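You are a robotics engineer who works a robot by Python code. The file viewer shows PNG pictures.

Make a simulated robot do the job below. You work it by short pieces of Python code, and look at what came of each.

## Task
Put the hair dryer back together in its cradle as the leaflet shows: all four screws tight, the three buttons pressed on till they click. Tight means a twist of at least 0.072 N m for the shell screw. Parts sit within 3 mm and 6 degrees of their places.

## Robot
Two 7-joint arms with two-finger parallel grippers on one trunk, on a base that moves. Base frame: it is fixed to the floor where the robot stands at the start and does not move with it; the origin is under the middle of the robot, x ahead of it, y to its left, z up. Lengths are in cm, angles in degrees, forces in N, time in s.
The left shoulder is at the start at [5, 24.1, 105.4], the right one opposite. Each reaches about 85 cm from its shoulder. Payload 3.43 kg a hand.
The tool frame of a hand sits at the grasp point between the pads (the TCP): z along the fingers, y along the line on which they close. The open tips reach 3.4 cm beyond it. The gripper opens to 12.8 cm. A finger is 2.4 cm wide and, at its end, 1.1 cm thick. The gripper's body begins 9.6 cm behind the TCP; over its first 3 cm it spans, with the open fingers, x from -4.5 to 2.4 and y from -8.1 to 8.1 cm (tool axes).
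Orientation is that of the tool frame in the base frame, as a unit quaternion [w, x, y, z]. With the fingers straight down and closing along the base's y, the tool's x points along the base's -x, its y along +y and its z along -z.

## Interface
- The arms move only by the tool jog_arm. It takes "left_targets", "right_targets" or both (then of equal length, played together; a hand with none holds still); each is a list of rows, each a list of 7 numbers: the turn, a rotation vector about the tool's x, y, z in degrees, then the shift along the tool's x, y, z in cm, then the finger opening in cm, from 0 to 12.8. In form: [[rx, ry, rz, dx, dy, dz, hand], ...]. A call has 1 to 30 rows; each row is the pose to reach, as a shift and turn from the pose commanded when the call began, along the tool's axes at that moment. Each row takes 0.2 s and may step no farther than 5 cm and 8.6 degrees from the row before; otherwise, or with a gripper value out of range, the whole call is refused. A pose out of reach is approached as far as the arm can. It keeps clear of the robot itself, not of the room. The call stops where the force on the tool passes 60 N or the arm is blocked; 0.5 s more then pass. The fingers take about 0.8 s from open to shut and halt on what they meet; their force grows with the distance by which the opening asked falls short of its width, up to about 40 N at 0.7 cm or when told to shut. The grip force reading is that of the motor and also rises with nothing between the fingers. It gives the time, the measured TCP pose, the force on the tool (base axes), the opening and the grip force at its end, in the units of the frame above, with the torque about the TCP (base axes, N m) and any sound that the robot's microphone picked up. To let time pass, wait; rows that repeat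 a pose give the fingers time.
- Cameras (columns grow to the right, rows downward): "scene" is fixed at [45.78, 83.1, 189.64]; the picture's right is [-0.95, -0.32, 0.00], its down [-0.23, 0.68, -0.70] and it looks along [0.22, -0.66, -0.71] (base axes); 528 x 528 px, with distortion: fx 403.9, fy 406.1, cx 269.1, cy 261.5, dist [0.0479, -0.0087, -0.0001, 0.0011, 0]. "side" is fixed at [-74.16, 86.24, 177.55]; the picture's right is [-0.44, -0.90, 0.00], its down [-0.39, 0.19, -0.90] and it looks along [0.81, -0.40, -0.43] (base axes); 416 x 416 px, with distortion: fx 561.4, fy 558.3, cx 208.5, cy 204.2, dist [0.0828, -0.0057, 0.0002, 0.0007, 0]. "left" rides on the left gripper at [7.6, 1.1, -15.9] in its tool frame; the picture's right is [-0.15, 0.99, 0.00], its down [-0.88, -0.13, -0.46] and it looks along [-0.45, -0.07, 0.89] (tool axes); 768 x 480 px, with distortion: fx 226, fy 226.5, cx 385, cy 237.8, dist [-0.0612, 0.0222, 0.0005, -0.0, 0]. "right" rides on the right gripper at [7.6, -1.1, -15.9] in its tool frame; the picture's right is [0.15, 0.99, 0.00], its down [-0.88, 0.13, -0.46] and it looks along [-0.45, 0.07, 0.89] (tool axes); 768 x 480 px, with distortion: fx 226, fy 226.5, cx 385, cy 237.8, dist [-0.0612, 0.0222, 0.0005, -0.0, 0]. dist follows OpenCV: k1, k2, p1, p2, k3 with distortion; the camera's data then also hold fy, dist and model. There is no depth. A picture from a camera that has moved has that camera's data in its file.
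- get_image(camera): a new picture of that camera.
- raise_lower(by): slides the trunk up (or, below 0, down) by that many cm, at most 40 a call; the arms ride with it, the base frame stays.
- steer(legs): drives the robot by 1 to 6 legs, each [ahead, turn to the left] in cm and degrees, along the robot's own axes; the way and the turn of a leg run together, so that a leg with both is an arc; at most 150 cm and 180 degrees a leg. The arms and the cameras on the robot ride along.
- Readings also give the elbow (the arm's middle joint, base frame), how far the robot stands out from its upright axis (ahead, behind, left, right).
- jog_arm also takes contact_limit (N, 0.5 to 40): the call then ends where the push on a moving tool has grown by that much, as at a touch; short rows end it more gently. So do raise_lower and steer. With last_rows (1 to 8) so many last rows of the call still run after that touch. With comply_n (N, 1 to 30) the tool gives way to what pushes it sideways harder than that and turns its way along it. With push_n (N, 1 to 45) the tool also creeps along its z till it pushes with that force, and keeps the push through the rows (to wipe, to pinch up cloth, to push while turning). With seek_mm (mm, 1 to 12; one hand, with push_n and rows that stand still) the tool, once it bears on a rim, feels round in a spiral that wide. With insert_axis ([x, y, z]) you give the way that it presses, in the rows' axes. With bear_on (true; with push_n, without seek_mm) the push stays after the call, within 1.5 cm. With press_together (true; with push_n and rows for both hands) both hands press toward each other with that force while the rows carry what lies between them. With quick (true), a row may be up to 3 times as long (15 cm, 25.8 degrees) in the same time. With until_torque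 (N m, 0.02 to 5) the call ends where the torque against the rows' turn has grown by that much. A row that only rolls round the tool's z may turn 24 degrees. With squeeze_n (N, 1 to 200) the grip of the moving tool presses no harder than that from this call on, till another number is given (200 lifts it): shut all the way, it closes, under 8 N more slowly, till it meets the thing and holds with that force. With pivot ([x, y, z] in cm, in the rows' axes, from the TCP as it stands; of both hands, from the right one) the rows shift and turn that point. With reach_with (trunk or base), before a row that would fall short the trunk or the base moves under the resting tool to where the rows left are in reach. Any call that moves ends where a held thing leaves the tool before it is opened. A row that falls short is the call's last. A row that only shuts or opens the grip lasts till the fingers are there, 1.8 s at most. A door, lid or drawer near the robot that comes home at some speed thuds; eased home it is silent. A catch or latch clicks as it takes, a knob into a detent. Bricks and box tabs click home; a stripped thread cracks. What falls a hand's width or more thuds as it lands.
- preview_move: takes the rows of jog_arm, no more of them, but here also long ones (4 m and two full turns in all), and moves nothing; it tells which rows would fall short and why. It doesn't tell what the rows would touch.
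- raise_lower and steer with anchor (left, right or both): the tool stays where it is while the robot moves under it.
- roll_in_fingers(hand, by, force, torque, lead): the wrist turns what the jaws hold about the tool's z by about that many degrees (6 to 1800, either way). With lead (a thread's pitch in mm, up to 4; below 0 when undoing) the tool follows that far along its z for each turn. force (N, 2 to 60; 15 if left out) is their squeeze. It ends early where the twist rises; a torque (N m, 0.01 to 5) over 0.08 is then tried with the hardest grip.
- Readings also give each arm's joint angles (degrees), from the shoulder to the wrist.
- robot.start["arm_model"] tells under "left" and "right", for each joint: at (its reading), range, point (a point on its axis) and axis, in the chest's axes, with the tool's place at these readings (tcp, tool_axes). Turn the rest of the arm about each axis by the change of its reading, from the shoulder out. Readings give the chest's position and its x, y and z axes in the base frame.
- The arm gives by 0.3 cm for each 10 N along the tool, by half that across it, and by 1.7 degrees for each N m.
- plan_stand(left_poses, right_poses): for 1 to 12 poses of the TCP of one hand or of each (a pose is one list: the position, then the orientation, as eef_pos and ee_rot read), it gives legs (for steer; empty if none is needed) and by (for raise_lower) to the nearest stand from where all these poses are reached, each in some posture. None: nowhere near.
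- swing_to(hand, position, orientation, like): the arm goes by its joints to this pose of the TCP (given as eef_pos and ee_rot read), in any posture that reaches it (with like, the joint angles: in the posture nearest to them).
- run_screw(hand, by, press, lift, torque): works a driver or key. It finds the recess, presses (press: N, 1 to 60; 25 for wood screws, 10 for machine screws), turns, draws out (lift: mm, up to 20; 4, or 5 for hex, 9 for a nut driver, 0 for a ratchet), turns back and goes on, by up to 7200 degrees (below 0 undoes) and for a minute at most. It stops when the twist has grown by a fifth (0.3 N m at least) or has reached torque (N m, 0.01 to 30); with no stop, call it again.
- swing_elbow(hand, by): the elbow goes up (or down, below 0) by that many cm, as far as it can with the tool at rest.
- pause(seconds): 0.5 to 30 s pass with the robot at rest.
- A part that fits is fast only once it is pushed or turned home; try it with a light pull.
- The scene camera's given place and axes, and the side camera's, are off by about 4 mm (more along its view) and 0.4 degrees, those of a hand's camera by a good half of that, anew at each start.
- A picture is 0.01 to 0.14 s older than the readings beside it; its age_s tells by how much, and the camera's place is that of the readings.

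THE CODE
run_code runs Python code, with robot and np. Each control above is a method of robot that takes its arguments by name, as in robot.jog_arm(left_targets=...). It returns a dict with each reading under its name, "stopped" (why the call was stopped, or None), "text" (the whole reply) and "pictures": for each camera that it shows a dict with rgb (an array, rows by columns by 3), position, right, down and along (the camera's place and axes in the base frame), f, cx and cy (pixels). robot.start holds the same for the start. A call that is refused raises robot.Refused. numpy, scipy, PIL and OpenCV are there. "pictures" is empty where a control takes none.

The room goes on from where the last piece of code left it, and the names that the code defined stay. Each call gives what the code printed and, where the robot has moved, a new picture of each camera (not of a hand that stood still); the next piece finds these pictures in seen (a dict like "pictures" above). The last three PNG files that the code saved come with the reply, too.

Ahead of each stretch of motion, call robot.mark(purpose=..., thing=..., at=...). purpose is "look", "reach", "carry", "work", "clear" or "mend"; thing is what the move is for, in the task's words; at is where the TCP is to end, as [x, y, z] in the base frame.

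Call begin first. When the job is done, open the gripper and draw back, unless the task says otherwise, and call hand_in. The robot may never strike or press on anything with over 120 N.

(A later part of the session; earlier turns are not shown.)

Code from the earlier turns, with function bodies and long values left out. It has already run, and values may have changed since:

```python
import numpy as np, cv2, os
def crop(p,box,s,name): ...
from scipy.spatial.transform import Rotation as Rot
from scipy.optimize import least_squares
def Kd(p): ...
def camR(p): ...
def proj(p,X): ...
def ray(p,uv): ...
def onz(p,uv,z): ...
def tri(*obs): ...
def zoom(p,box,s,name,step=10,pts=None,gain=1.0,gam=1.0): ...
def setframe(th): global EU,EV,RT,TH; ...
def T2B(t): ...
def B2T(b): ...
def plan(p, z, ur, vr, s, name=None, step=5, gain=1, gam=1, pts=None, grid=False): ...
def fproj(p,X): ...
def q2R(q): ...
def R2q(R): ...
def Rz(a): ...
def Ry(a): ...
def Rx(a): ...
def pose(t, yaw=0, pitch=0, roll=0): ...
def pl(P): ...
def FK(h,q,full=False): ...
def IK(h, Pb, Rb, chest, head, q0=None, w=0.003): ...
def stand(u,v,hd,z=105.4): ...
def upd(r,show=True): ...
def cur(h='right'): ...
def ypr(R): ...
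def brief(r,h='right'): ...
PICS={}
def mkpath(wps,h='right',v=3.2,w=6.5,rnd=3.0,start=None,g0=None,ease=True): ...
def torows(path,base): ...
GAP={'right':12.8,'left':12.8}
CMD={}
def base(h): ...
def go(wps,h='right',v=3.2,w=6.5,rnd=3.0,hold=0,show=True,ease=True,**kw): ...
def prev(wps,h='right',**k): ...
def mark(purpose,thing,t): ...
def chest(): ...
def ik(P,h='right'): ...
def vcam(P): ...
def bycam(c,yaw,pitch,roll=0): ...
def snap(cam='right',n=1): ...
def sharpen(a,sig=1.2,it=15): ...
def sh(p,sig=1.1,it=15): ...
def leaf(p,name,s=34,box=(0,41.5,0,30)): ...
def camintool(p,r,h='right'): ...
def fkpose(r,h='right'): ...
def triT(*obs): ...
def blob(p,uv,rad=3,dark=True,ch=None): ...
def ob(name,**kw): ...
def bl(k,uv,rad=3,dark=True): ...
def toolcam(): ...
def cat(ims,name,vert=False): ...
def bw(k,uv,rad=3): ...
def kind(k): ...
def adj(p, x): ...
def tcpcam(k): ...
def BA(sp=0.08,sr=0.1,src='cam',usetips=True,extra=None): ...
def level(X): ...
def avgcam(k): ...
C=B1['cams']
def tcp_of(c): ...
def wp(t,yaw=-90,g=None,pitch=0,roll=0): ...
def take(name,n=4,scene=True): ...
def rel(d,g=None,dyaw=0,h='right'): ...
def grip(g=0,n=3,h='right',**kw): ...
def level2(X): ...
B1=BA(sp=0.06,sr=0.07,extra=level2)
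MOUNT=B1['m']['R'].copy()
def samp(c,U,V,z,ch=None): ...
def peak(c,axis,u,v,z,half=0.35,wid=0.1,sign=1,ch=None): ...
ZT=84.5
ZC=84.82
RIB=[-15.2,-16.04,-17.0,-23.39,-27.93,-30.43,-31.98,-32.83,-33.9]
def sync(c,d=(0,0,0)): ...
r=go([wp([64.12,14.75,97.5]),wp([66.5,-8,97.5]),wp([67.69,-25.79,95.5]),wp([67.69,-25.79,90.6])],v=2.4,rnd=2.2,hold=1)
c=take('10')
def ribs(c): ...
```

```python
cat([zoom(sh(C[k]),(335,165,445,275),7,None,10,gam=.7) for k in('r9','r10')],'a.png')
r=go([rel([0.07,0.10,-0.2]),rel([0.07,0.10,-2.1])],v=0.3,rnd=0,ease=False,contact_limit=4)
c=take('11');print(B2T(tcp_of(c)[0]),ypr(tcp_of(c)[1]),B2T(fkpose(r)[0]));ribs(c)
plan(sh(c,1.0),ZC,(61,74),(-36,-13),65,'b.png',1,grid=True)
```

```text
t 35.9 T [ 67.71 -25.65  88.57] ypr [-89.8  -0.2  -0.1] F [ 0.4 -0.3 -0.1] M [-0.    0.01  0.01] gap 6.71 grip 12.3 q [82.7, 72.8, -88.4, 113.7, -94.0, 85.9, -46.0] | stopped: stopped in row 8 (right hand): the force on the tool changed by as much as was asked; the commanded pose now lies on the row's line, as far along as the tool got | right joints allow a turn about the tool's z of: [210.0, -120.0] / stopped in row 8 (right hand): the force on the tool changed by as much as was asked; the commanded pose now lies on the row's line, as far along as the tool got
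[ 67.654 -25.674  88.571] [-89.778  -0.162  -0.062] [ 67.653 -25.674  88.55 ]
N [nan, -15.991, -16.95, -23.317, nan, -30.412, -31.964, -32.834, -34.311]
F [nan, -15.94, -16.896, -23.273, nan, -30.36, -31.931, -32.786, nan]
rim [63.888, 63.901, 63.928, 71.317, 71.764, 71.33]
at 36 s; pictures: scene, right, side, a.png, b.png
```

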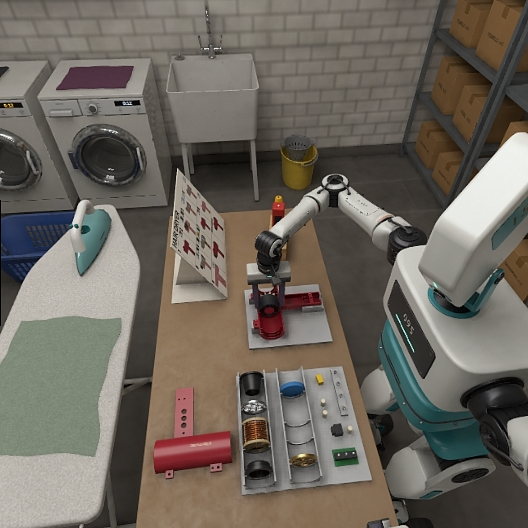

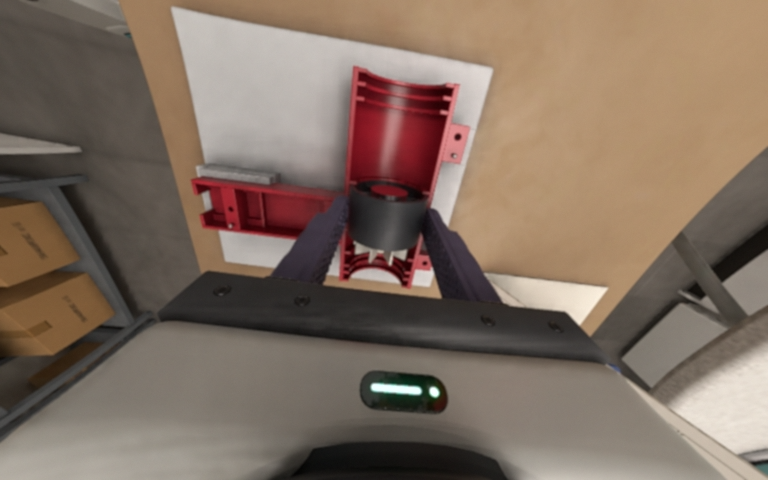

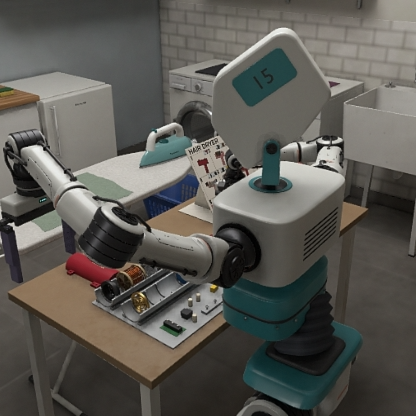

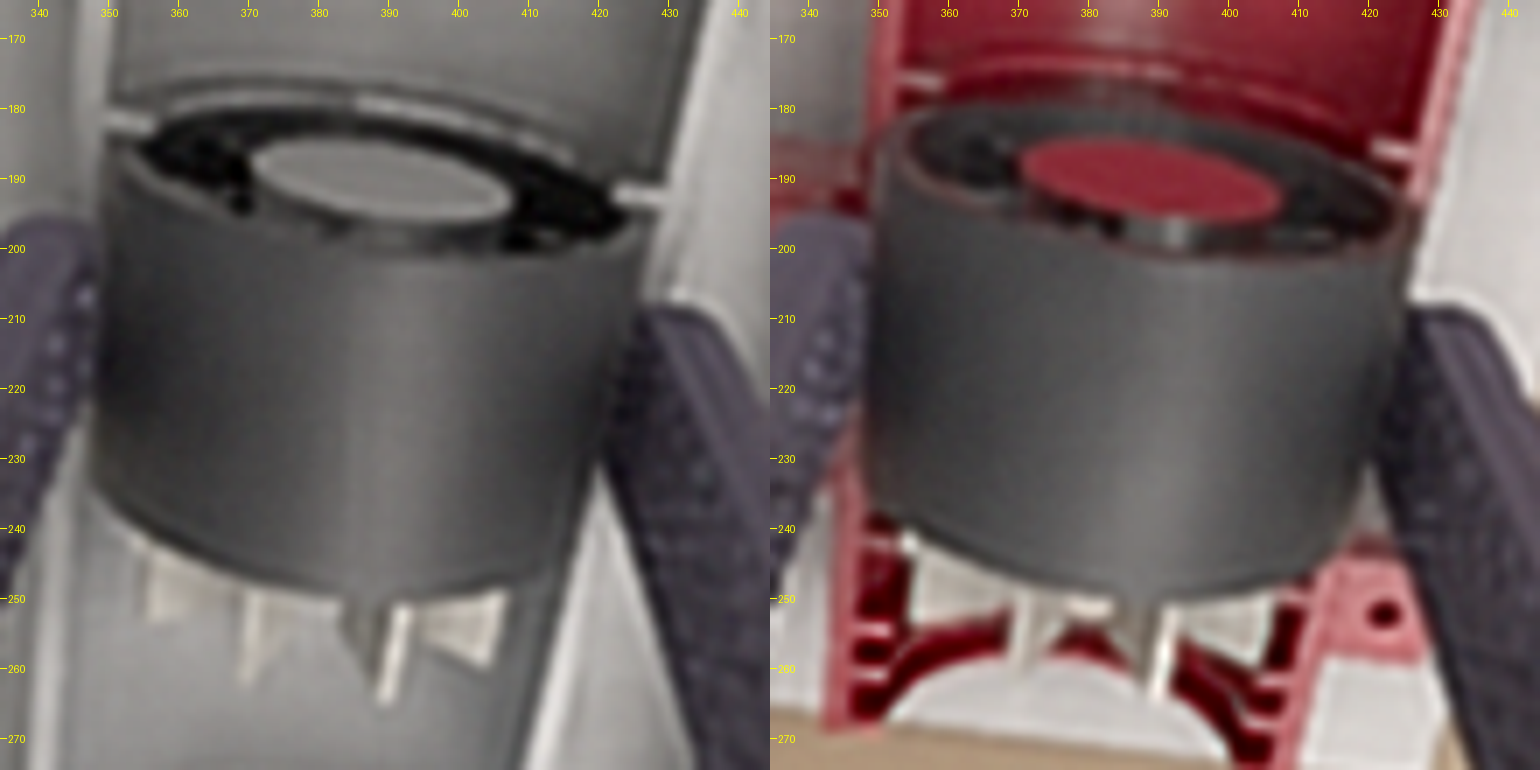

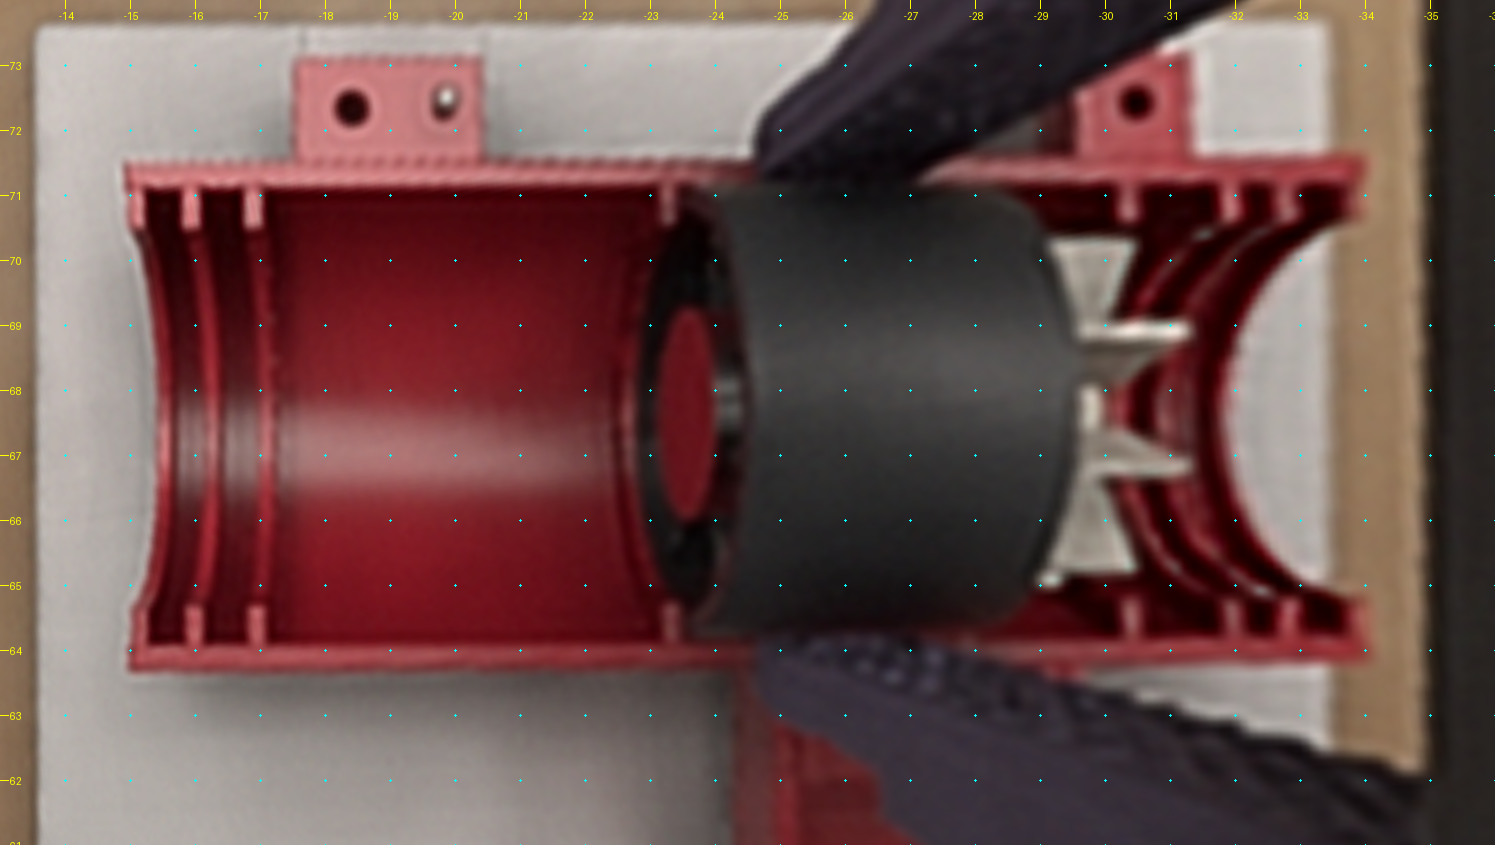

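```python
print([peak(C['r6'],'v',72,v,ZT) for v in(24.15,23.1,18.15,11.8,8.15,7.3,-0.35)],[peak(C['r6'],'u',u,v,ZT) for u in(71.45,78.8) for v in(25,20,10)])
def release(g,up,h='right',n=2,**kw):
    r=robot.jog_arm(**{h+'_targets':[[0,0,0,0,0,0,g]]*n},**kw);GAP[h]=g;upd(r,False);return r
sync(C['r11'])
mark('clear','the motor with its fan',[67.69,-25.7,93.5])
r=grip(8.2,1)
mark('reach','the heater',[75.13,13.52,88.15])
r=go([wp([67.67,-25.7,94.5]),wp([75.13,13.52,94.5]),wp([75.13,13.52,88.17])],v=3.0,rnd=2.0,hold=1)
c=take('12');print(B2T(tcp_of(c)[0]),ypr(tcp_of(c)[1]),B2T(fkpose(r)[0]))
print([peak(c,'v',u,v,ZT) for u in (72,78.25) for v in(24.15,23.1,18.15)],[peak(c,'u',u,v,ZT) for u in(71.45,78.8) for v in(25,20)])
plan(sh(c,1.0),ZT,(68,82),(6,27),70,'a.png',1,grid=True)
```

```text
[24.451, 23.118, 18.182, 11.762, 8.13, 7.148, -0.388] [71.426, 71.426, 71.438, 78.916, 78.853, 78.873]
t 36.4 T [ 67.72 -25.65  88.57] ypr [-89.8  -0.1  -0.1] F [ 0.3 -0.7  0.4] M [ 0.03  0.03 -0.02] gap 8.21 grip 0.2 q [82.7, 72.8, -88.4, 113.7, -94.0, 85.9, -46.0] | stopped: None | right joints allow a turn about the tool's z of: [210.0, -120.0]
t 40.8 T [75.33 13.52 87.98] ypr [-90.3   0.    0.2] F [ 0.6 -1.1  0.3] M [ 0.   -0.01  0.  ] gap 8.21 grip 0.0 q [84.4, 1.5, -89.4, 67.7, -95.3, 88.3, -20.2] | stopped: None | right joints allow a turn about the tool's z of: [190.0, -150.0]
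[75.354 13.479 88.083] [-90.257   0.045   0.037] [75.404 13.489 88.105]
[nan, 23.051, 18.107, nan, 23.079, 18.122] [71.361, 71.356, 78.764, 78.762]
at 41 s; pictures: scene, right, side, a.png
```

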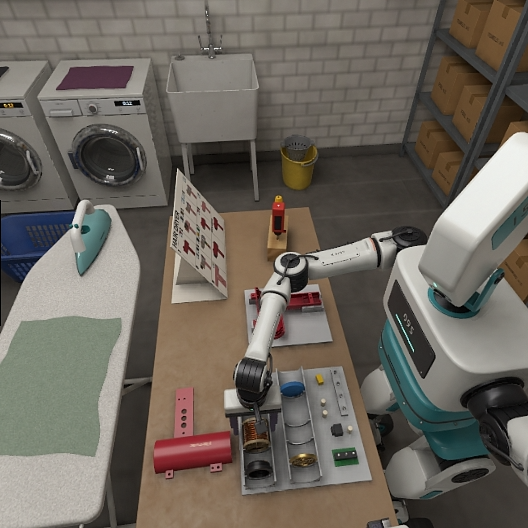

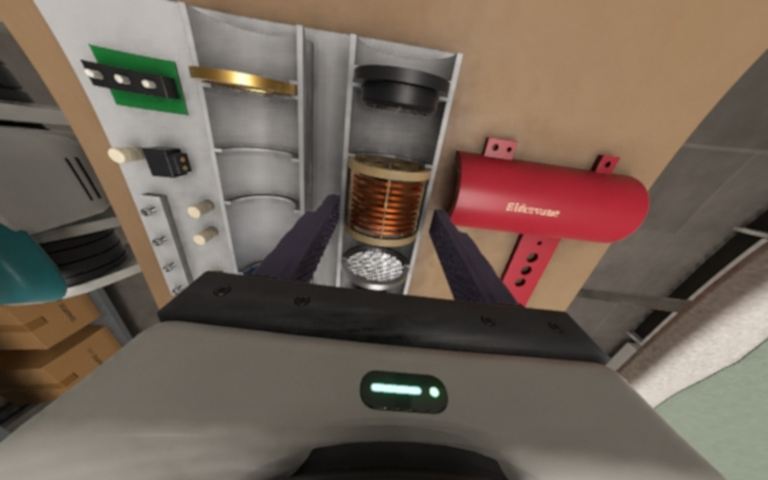

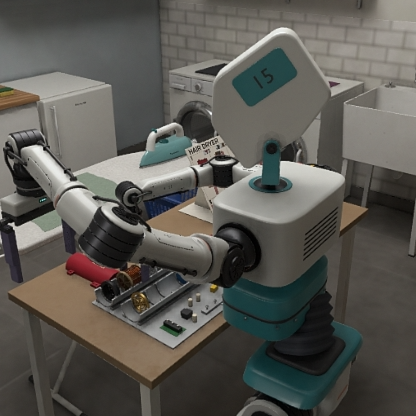

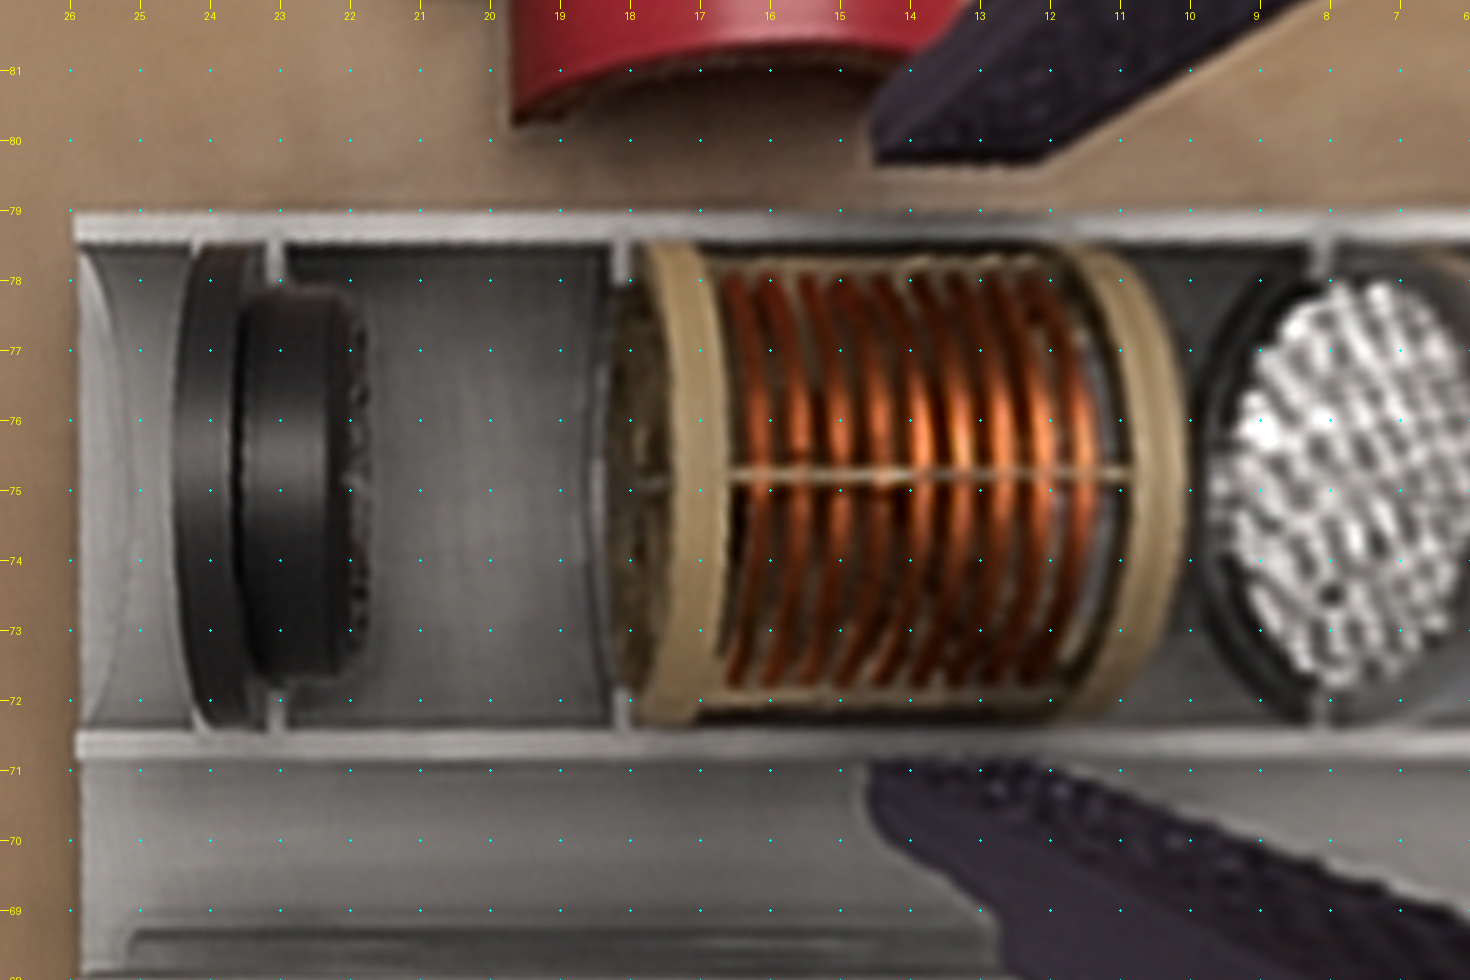

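```python
r=go([rel([-0.29,0.28,0.08],7.6,dyaw=0.2)],v=0.5)
r=grip(0,2,squeeze_n=15)
c=take('13',scene=False);print(B2T(tcp_of(c)[0]),ypr(tcp_of(c)[1]),B2T(fkpose(r)[0]))
print([peak(c,'v',u,v,ZT) for u in (72,78.25) for v in(23.1,18.15)],[peak(c,'u',u,v,ZT) for u in(71.45,78.8) for v in(25,20)])
plan(sh(c,1.0),ZT,(68,82),(6,27),70,'a.png',1,grid=True)
```

```text
t 41.7 T [75.16 13.72 88.26] ypr [-89.9  -0.    0. ] F [ 0.5 -0.7 -0.1] M [-0.02  0.02 -0.01] gap 7.6 grip 0.1 q [84.5, 1.4, -89.5, 68.5, -95.3, 88.4, -19.6] | stopped: None | right joints allow a turn about the tool's z of: [190.0, -150.0]
t 43.7 T [75.12 13.68 88.24] ypr [-90.  -0.   0.] F [1.7 0.  0.1] M [ 0.   -0.09  0.03] gap 6.65 grip 12.3 q [84.6, 1.5, -89.4, 68.5, -95.3, 88.4, -19.6] | stopped: None | right joints allow a turn about the tool's z of: [190.0, -150.0]
[75.027 13.723 88.216] [-90.074  -0.021  -0.039] [75.104 13.659 88.293]
[23.121, 18.163, 23.129, 18.18] [71.351, 71.358, 78.762, 78.757]
at 44 s; pictures: scene, right, side, a.png
```

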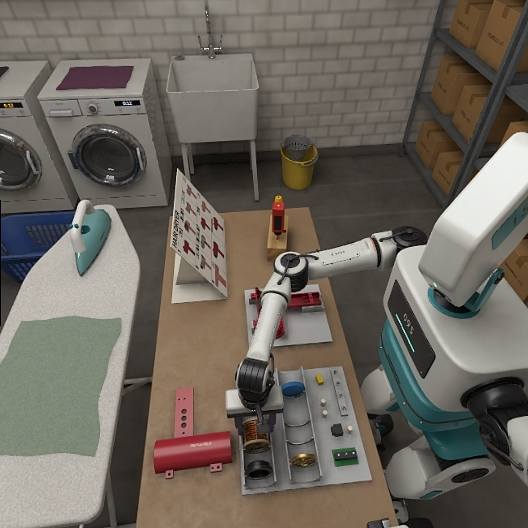

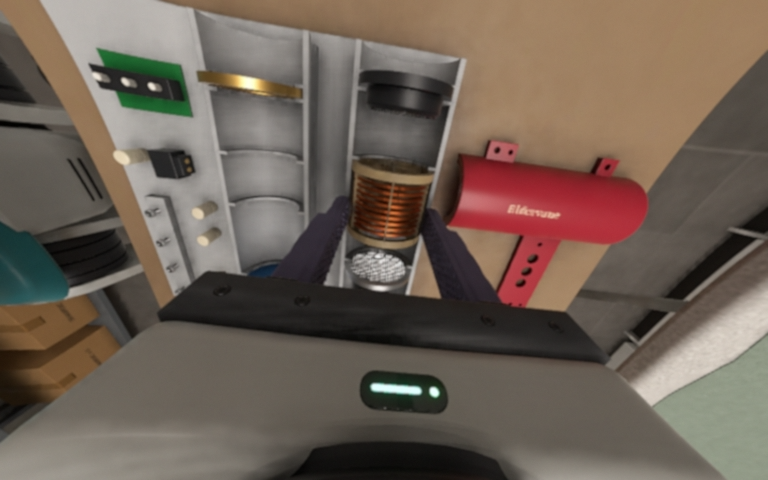

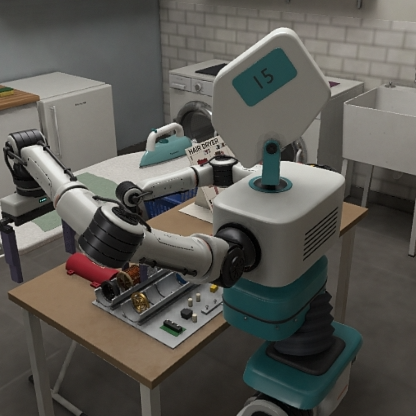

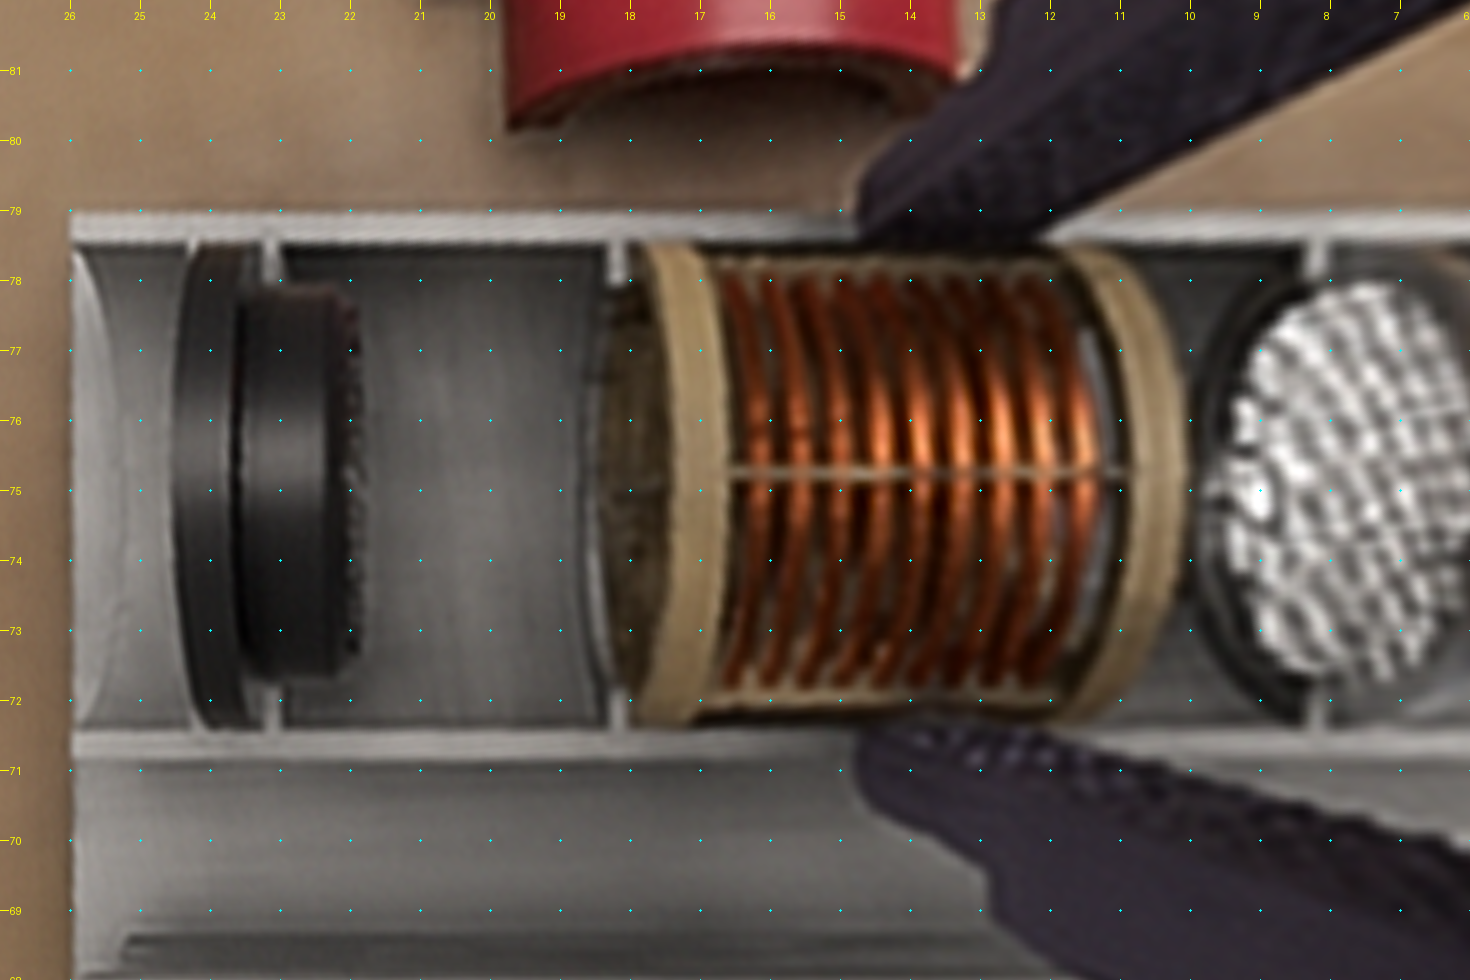

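```python
def syncp(c,d=(0,0,0),w=0.4):
    # position from the picture, orientation blended with the tracked one
    P,R=tcp_of(c);R0_=LASTR['right'];dR=Rot.from_matrix(R0_.T@R).as_rotvec()
    CMD['right']=(P+T2B(d),R0_@Rot.from_rotvec(dR*w).as_matrix())
LASTR={'right':CMD['right'][1]}
_go=go
def go(wps,h='right',**kw):
    r=_go(wps,h,**kw);LASTR[h]=wps[-1][1];return r
def pblob(c,u,v,z,rad=0.36,sign=-1,ch=0):
    g=np.linspace(-0.6,0.6,41)
    for it in range(4):
        U,V=np.meshgrid(u+g,v+g,indexing='ij');w=samp(c,U,V,z,ch)*sign;d=np.hypot(U-u,V-v)
        bg=np.median(w[(d>rad)&(d<rad+.15)]);e=w-bg;pk=e[d<rad].max();e=np.clip(e-0.35*pk,0,None)*(d<rad+.05)
        if e.sum()<=0: return np.array([np.nan,np.nan,0])
        u,v=(e*U).sum()/e.sum(),(e*V).sum()/e.sum()
    return np.array([u,v,pk])
HOLE={'hfront':(72.42,-18.51),'hrear':(72.42,-30.54),'hmid':(62.89,-27.35),'hend':(53.4,-27.33)}
RIB=[-15.2,-16.04,-17.0,-23.38,-27.94,-30.45,-32.0,-32.85,-33.9]
def shellfix(c,ribsel=(1,2),holes=('hfront','hend'),rimv=(-16.5,-18)):
    A=[];b=[];lab=[];uc,vc=67.7,-24.5
    for i in ribsel:
        for u in(64.62,70.78):
            m=peak(c,'v',u,RIB[i],ZC,0.42);A.append([0,1,u-uc]);b.append(m-RIB[i]);lab.append(f'rib{i}')
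    for n in holes:
        u,v=HOLE[n];m=pblob(c,u,v,84.86);A+=[[1,0,-(v-vc)],[0,1,u-uc]];b+=[m[0]-u,m[1]-v];lab+=[n+'u',n+'v']
    for v in rimv:
        m=peak(c,'u',64.0,v,ZC,0.5,ch=0);A.append([1,0,-(v-vc)]);b.append(m-64.0);lab.append('rim')
    A=np.array(A);b=np.array(b);ok=np.isfinite(b)
    s=least_squares(lambda x:A[ok]@x-b[ok],np.zeros(3),loss='soft_l1',f_scale=0.02).x
    print('shell du,dv,yaw',s[:2].round(3),np.degrees(s[2]).round(2),{l+str(i):round(float(x),2) for i,(l,x) in enumerate(zip(lab,b-A@s))})
    return lambda u,v:np.array([u+s[0]-s[2]*(v-vc),v+s[1]+s[2]*(u-uc)]),np.degrees(s[2])
shellfix(C['r10'],(1,2,3,5,6),('hfront','hend','hrear'));shellfix(C['r11'],(1,2,3,5,6),('hfront','hend','hrear'));shellfix(C['r4'],(2,3,4,5,6),('hmid','hrear'))
syncp(C['r13'],(0.05,0,0.02))
mark('carry','the heater',[67.69,-21.45,88.64])
r=go([wp([75.08,13.72,97.8]),wp([71,-6,97.8]),wp([67.69,-21.35,96.5]),wp([67.69,-21.35,90.8])],v=2.4,rnd=2.0,hold=1)
c=take('14');T=B2T(tcp_of(c)[0]);print(T,ypr(tcp_of(c)[1]),B2T(fkpose(r)[0]))
f,dy=shellfix(c,(1,2),('hend','hrear'));print('need',f(67.69,-21.45)-T[:2])
plan(sh(c,1.0),ZC,(61,74),(-36,-13),65,'a.png',1,grid=True)
cat([zoom(sh(C[k]),(335,145,445,275),7,None,10,gam=.7) for k in('r13','r14')],'b.png')
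```

```text
shell du,dv,yaw [-0.014  0.078] 0.02 {'rib10': -0.02, 'rib11': -0.01, 'rib22': -0.02, 'rib23': -0.0, 'rib34': 0.01, 'rib35': 0.02, 'rib56': 0.01, 'rib57': -0.01, 'rib68': 0.01, 'rib69': 0.01, 'hfrontu10': -0.02, 'hfrontv11': -0.02, 'hendu12': 0.01, 'hendv13': -0.01, 'hrearu14': -0.02, 'hrearv15': 0.03, 'rim16': 0.0, 'rim17': 0.02}
shell du,dv,yaw [-0.058  0.068] 0.4 {'rib10': 0.0, 'rib11': 0.01, 'rib22': 0.0, 'rib23': 0.01, 'rib34': 0.02, 'rib35': 0.02, 'rib56': -0.01, 'rib57': 0.0, 'rib68': -0.01, 'rib69': -0.02, 'hfrontu10': -0.0, 'hfrontv11': -0.0, 'hendu12': -0.0, 'hendv13': -0.0, 'hrearu14': 0.0, 'hrearv15': -0.02, 'rim16': 0.0, 'rim17': 0.0}
shell du,dv,yaw [0.003 0.   ] 0.01 {'rib20': 0.0, 'rib21': -0.01, 'rib32': 0.01, 'rib33': -0.0, 'rib44': -0.0, 'rib45': 0.02, 'rib56': -0.01, 'rib57': 0.02, 'rib68': -0.0, 'rib69': 0.01, 'hmidu10': 0.01, 'hmidv11': -0.02, 'hrearu12': -0.02, 'hrearv13': -0.02, 'rim14': -0.0, 'rim15': 0.0}
t 49.0 T [ 67.69 -21.32  90.79] ypr [-90.    0.    0.4] F [ 0.3  0.5 -1.3] M [-0.02 -0.   -0.01] gap 6.65 grip 11.8 q [81.4, 67.4, -83.0, 116.5, -93.6, 90.5, -38.0] | stopped: None | right joints allow a turn about the tool's z of: [210.0, -130.0]
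[ 67.584 -21.361  90.823] [-90.001   0.013   0.305] [ 67.55  -21.464  90.791]
shell du,dv,yaw [0.004 0.149] 0.34 {'rib10': 0.0, 'rib11': 0.0, 'rib22': -0.43, 'rib23': 0.0, 'hendu4': 0.01, 'hendv5': 0.01, 'hrearu6': -0.01, 'hrearv7': 0.0, 'rim8': -0.0, 'rim9': nan}
need [0.092 0.06 ]
at 49 s; pictures: scene, right, side, a.png, b.png
```

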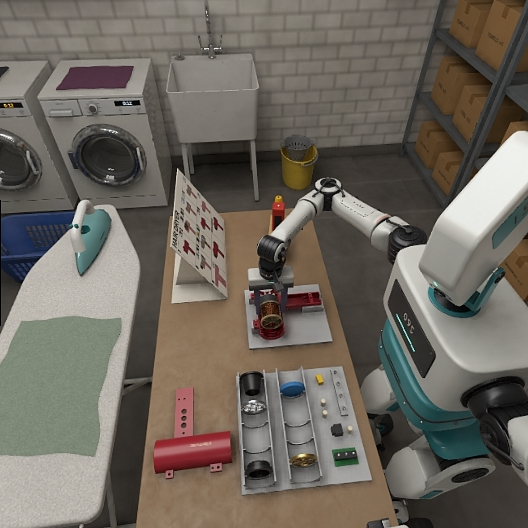

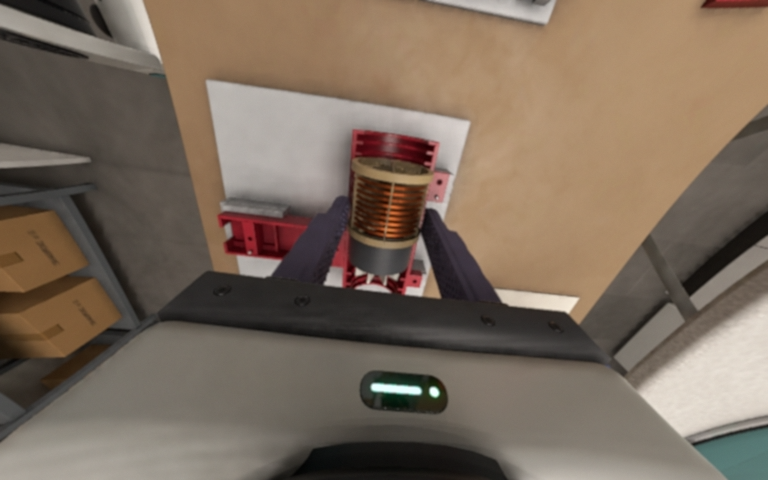

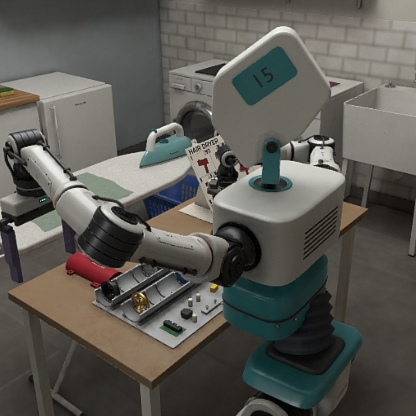

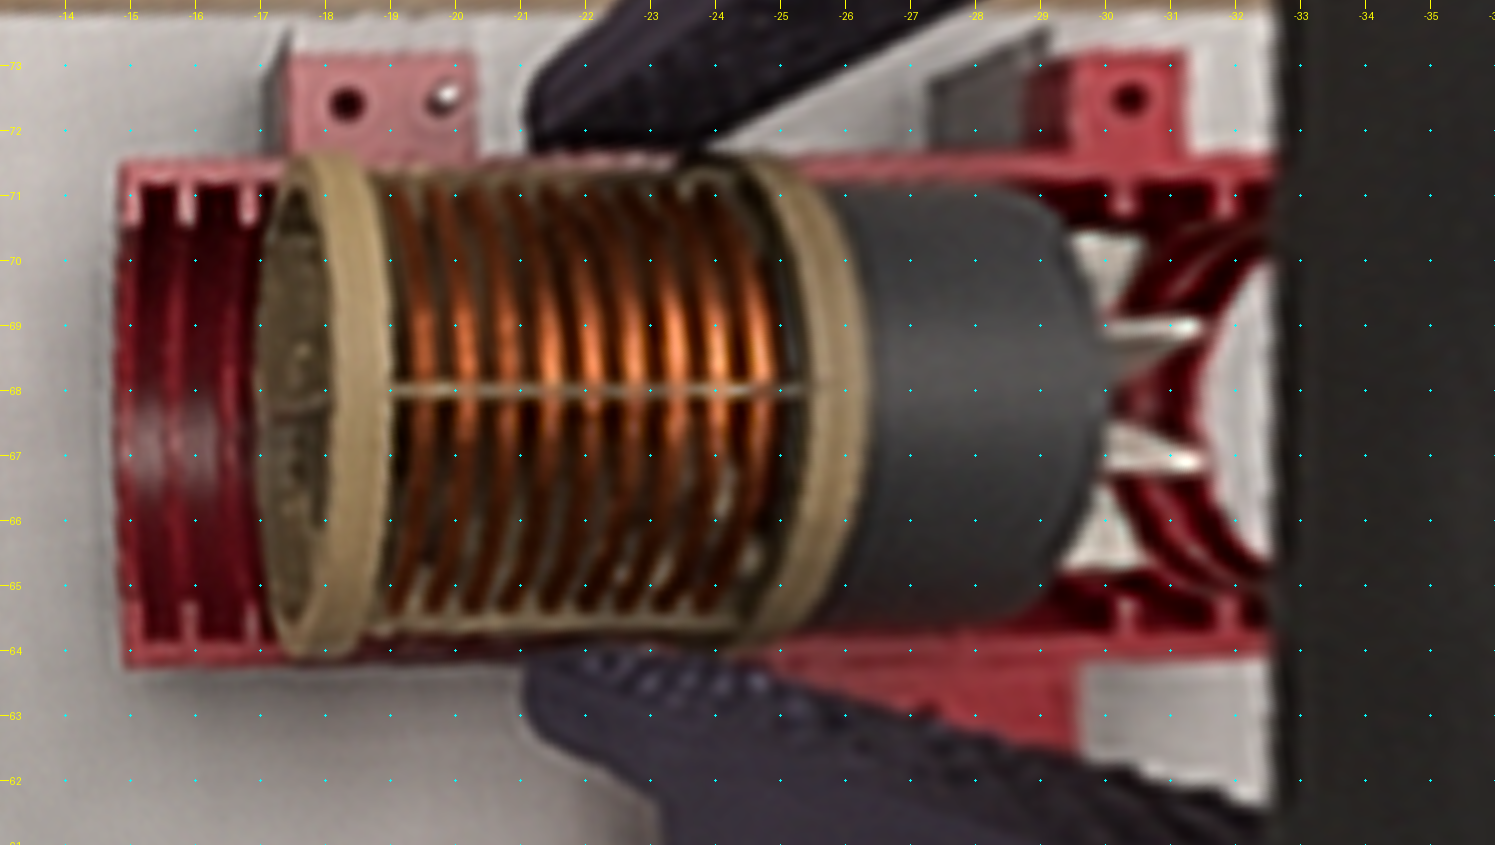

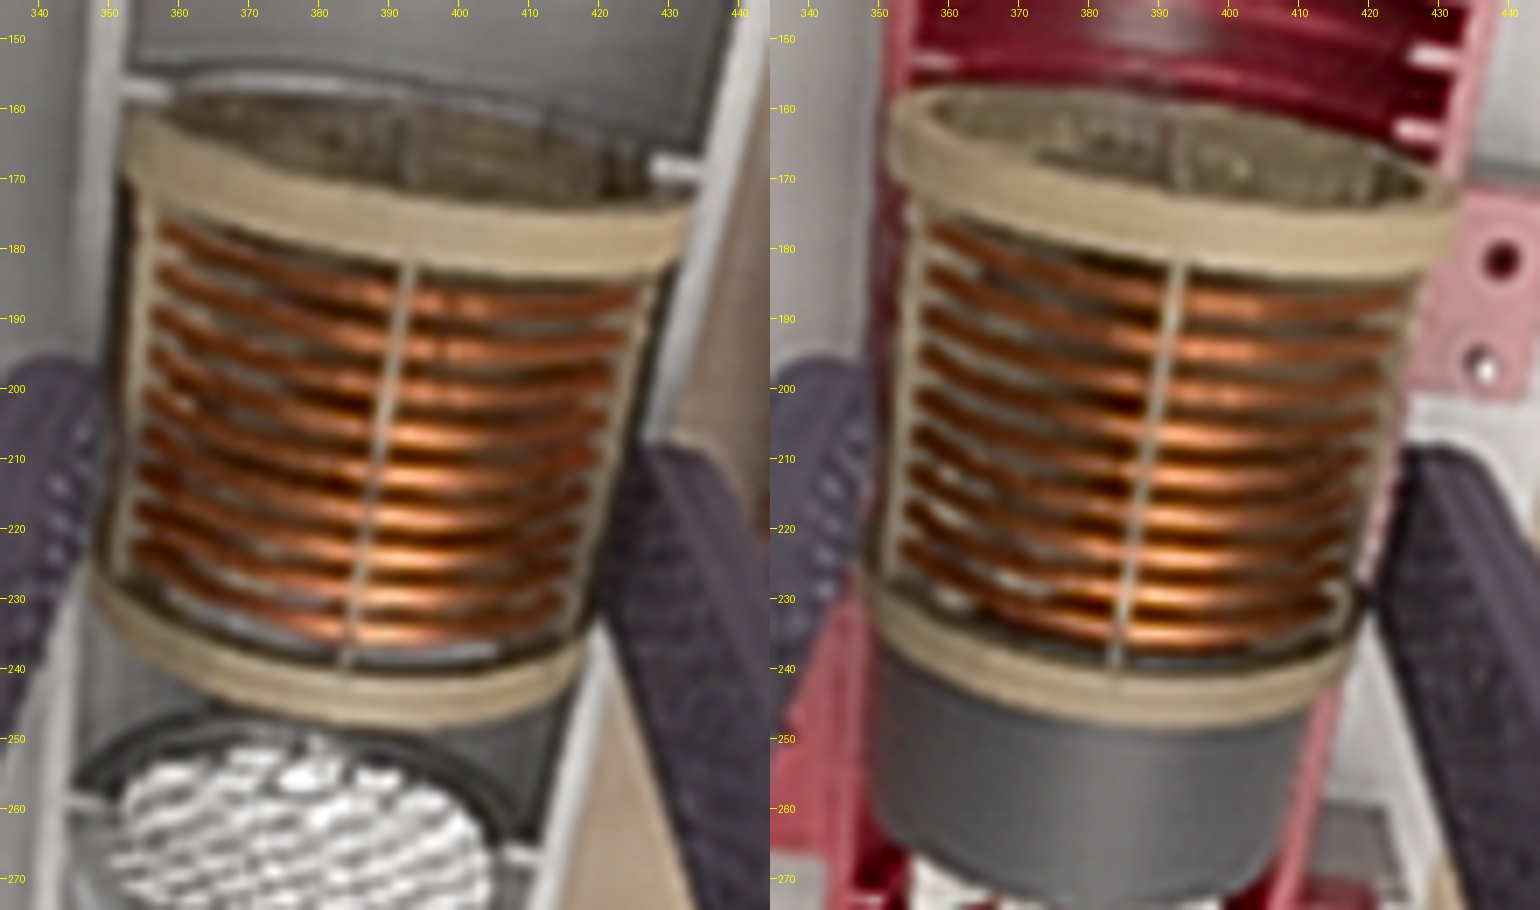

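```python
r=go([rel([0.09,0.05,-0.25],dyaw=0.3),rel([0.09,0.05,-2.35],dyaw=0.3)],v=0.3,rnd=0,ease=False,contact_limit=4)
c=take('15');T=B2T(tcp_of(c)[0]);print(T,ypr(tcp_of(c)[1]),B2T(fkpose(r)[0]))
f,dy=shellfix(c,(1,2),('hend','hfront'));print('need',f(67.69,-21.45)-T[:2])
plan(sh(c,1.0),ZC,(61,74),(-36,-13),65,'a.png',1,grid=True)
```

```text
t 51.4 T [ 67.73 -21.13  88.54] ypr [-90.   -0.2   0.1] F [-0.6 -0.3  0.6] M [-0.01  0.02 -0.01] gap 6.65 grip 12.5 q [78.9, 66.9, -84.2, 115.7, -95.8, 87.8, -38.2] | stopped: stopped in row 8 (right hand): the force on the tool changed by as much as was asked; the commanded pose now lies on the row's line, as far along as the tool got | right joints allow a turn about the tool's z of: [210.0, -130.0] / stopped in row 8 (right hand): the force on the tool changed by as much as was asked; the commanded pose now lies on the row's line, as far along as the tool got
[ 67.614 -21.176  88.571] [-89.944  -0.144   0.079] [ 67.651 -21.357  88.608]
shell du,dv,yaw [-0.058  0.229] 0.3 {'rib10': -0.0, 'rib11': 0.01, 'rib22': -0.47, 'rib23': nan, 'hendu4': 0.03, 'hendv5': 0.03, 'hfrontu6': -0.05, 'hfrontv7': 0.0, 'rim8': 0.0, 'rim9': nan}
need [ 0.002 -0.045]
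at 51 s; pictures: scene, right, side, a.png
```

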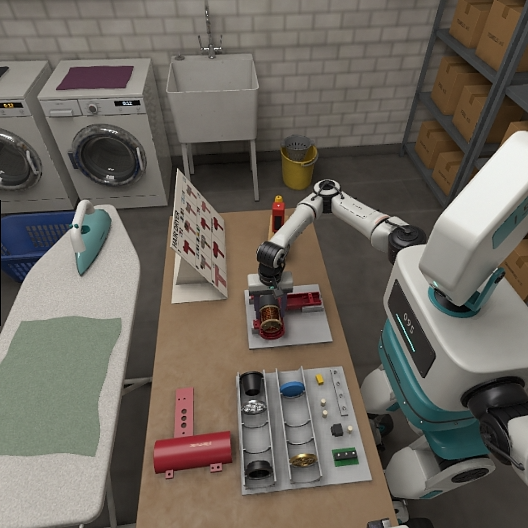

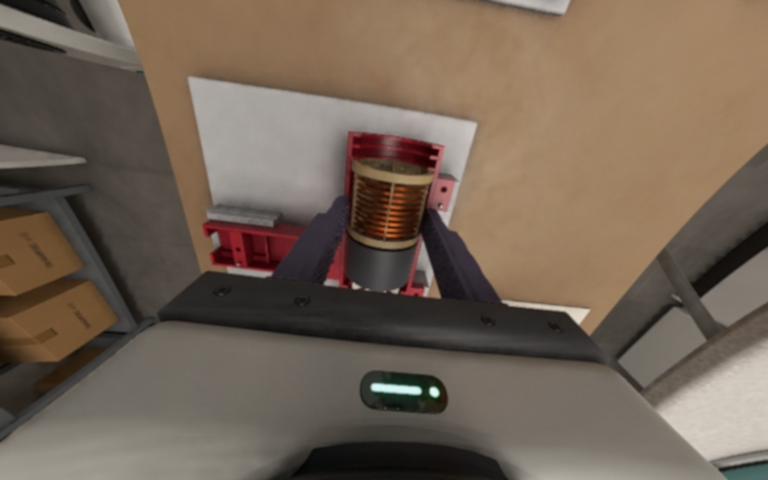

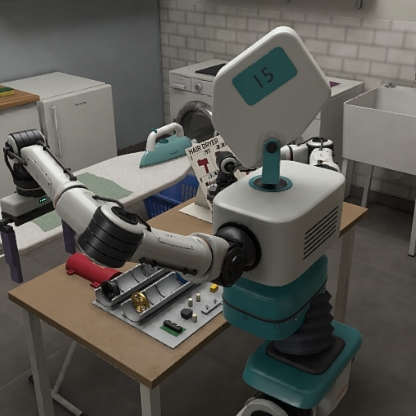

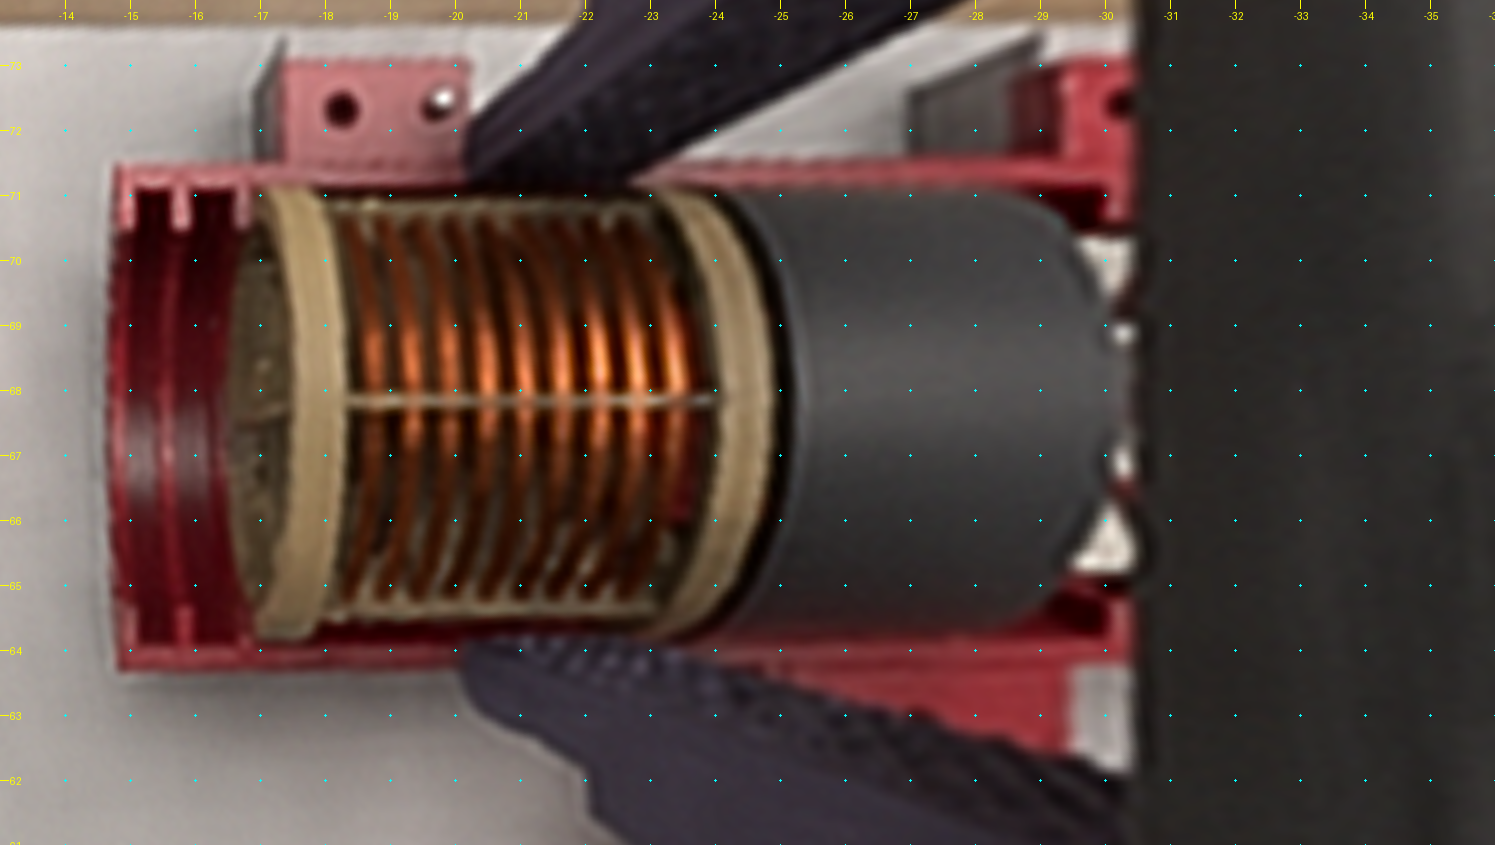

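```python
print([peak(C['r6'],'v',u,4.68,ZT) for u in(61,67.25)])
syncp(C['r15'],(0.03,-0.08,0.0))
mark('clear','the heater',[67.67,-21.25,94])
r=grip(7.3,1)
mark('reach','the blue filter',[64.15,3.89,88.15])
b=B2T(base('right')[0])
r=go([wp([b[0],b[1],94.3],g=8.0),wp([64.15,3.89,94.3],g=8.0),wp([64.15,3.89,88.17],g=8.0)],v=3.0,rnd=2.0,hold=1)
c=take('16');print(B2T(tcp_of(c)[0]),ypr(tcp_of(c)[1]),B2T(fkpose(r)[0]))
print([peak(c,'v',u,v,ZT) for u in (61,67.25) for v in(17.15,12.6,4.68)],[peak(c,'u',u,v,ZT) for u in(60.45,67.8) for v in(15,8)])
plan(sh(c,1.0),ZT,(58,80),(-4,19),55,'a.png',1,grid=True)
```

```text
[4.653, 4.631]
t 52.8 T [ 67.9  -21.3   88.53] ypr [-90.   -0.2   0. ] F [-0.1  0.9  0.5] M [-0.01 -0.02  0.01] gap 7.46 grip 0.1 q [78.9, 66.8, -84.1, 115.5, -95.8, 87.9, -38.3] | stopped: None | right joints allow a turn about the tool's z of: [210.0, -130.0]
t 56.3 T [64.27  3.77 88.12] ypr [-90.2   0.1  -0.1] F [-0.1  1.   0.8] M [ 0.02  0.02 -0.02] gap 7.97 grip 0.1 q [81.5, 24.4, -87.9, 110.1, -97.7, 91.4, -1.3] | stopped: None | right joints allow a turn about the tool's z of: [180.0, -170.0]
[64.228  3.772 88.13 ] [-90.068   0.077  -0.115] [64.388  3.852 88.109]
[17.151, 12.613, 4.703, 17.16, 12.612, 4.769] [60.44, 60.442, 67.834, 67.842]
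at 56 s; pictures: scene, right, side, a.png
```

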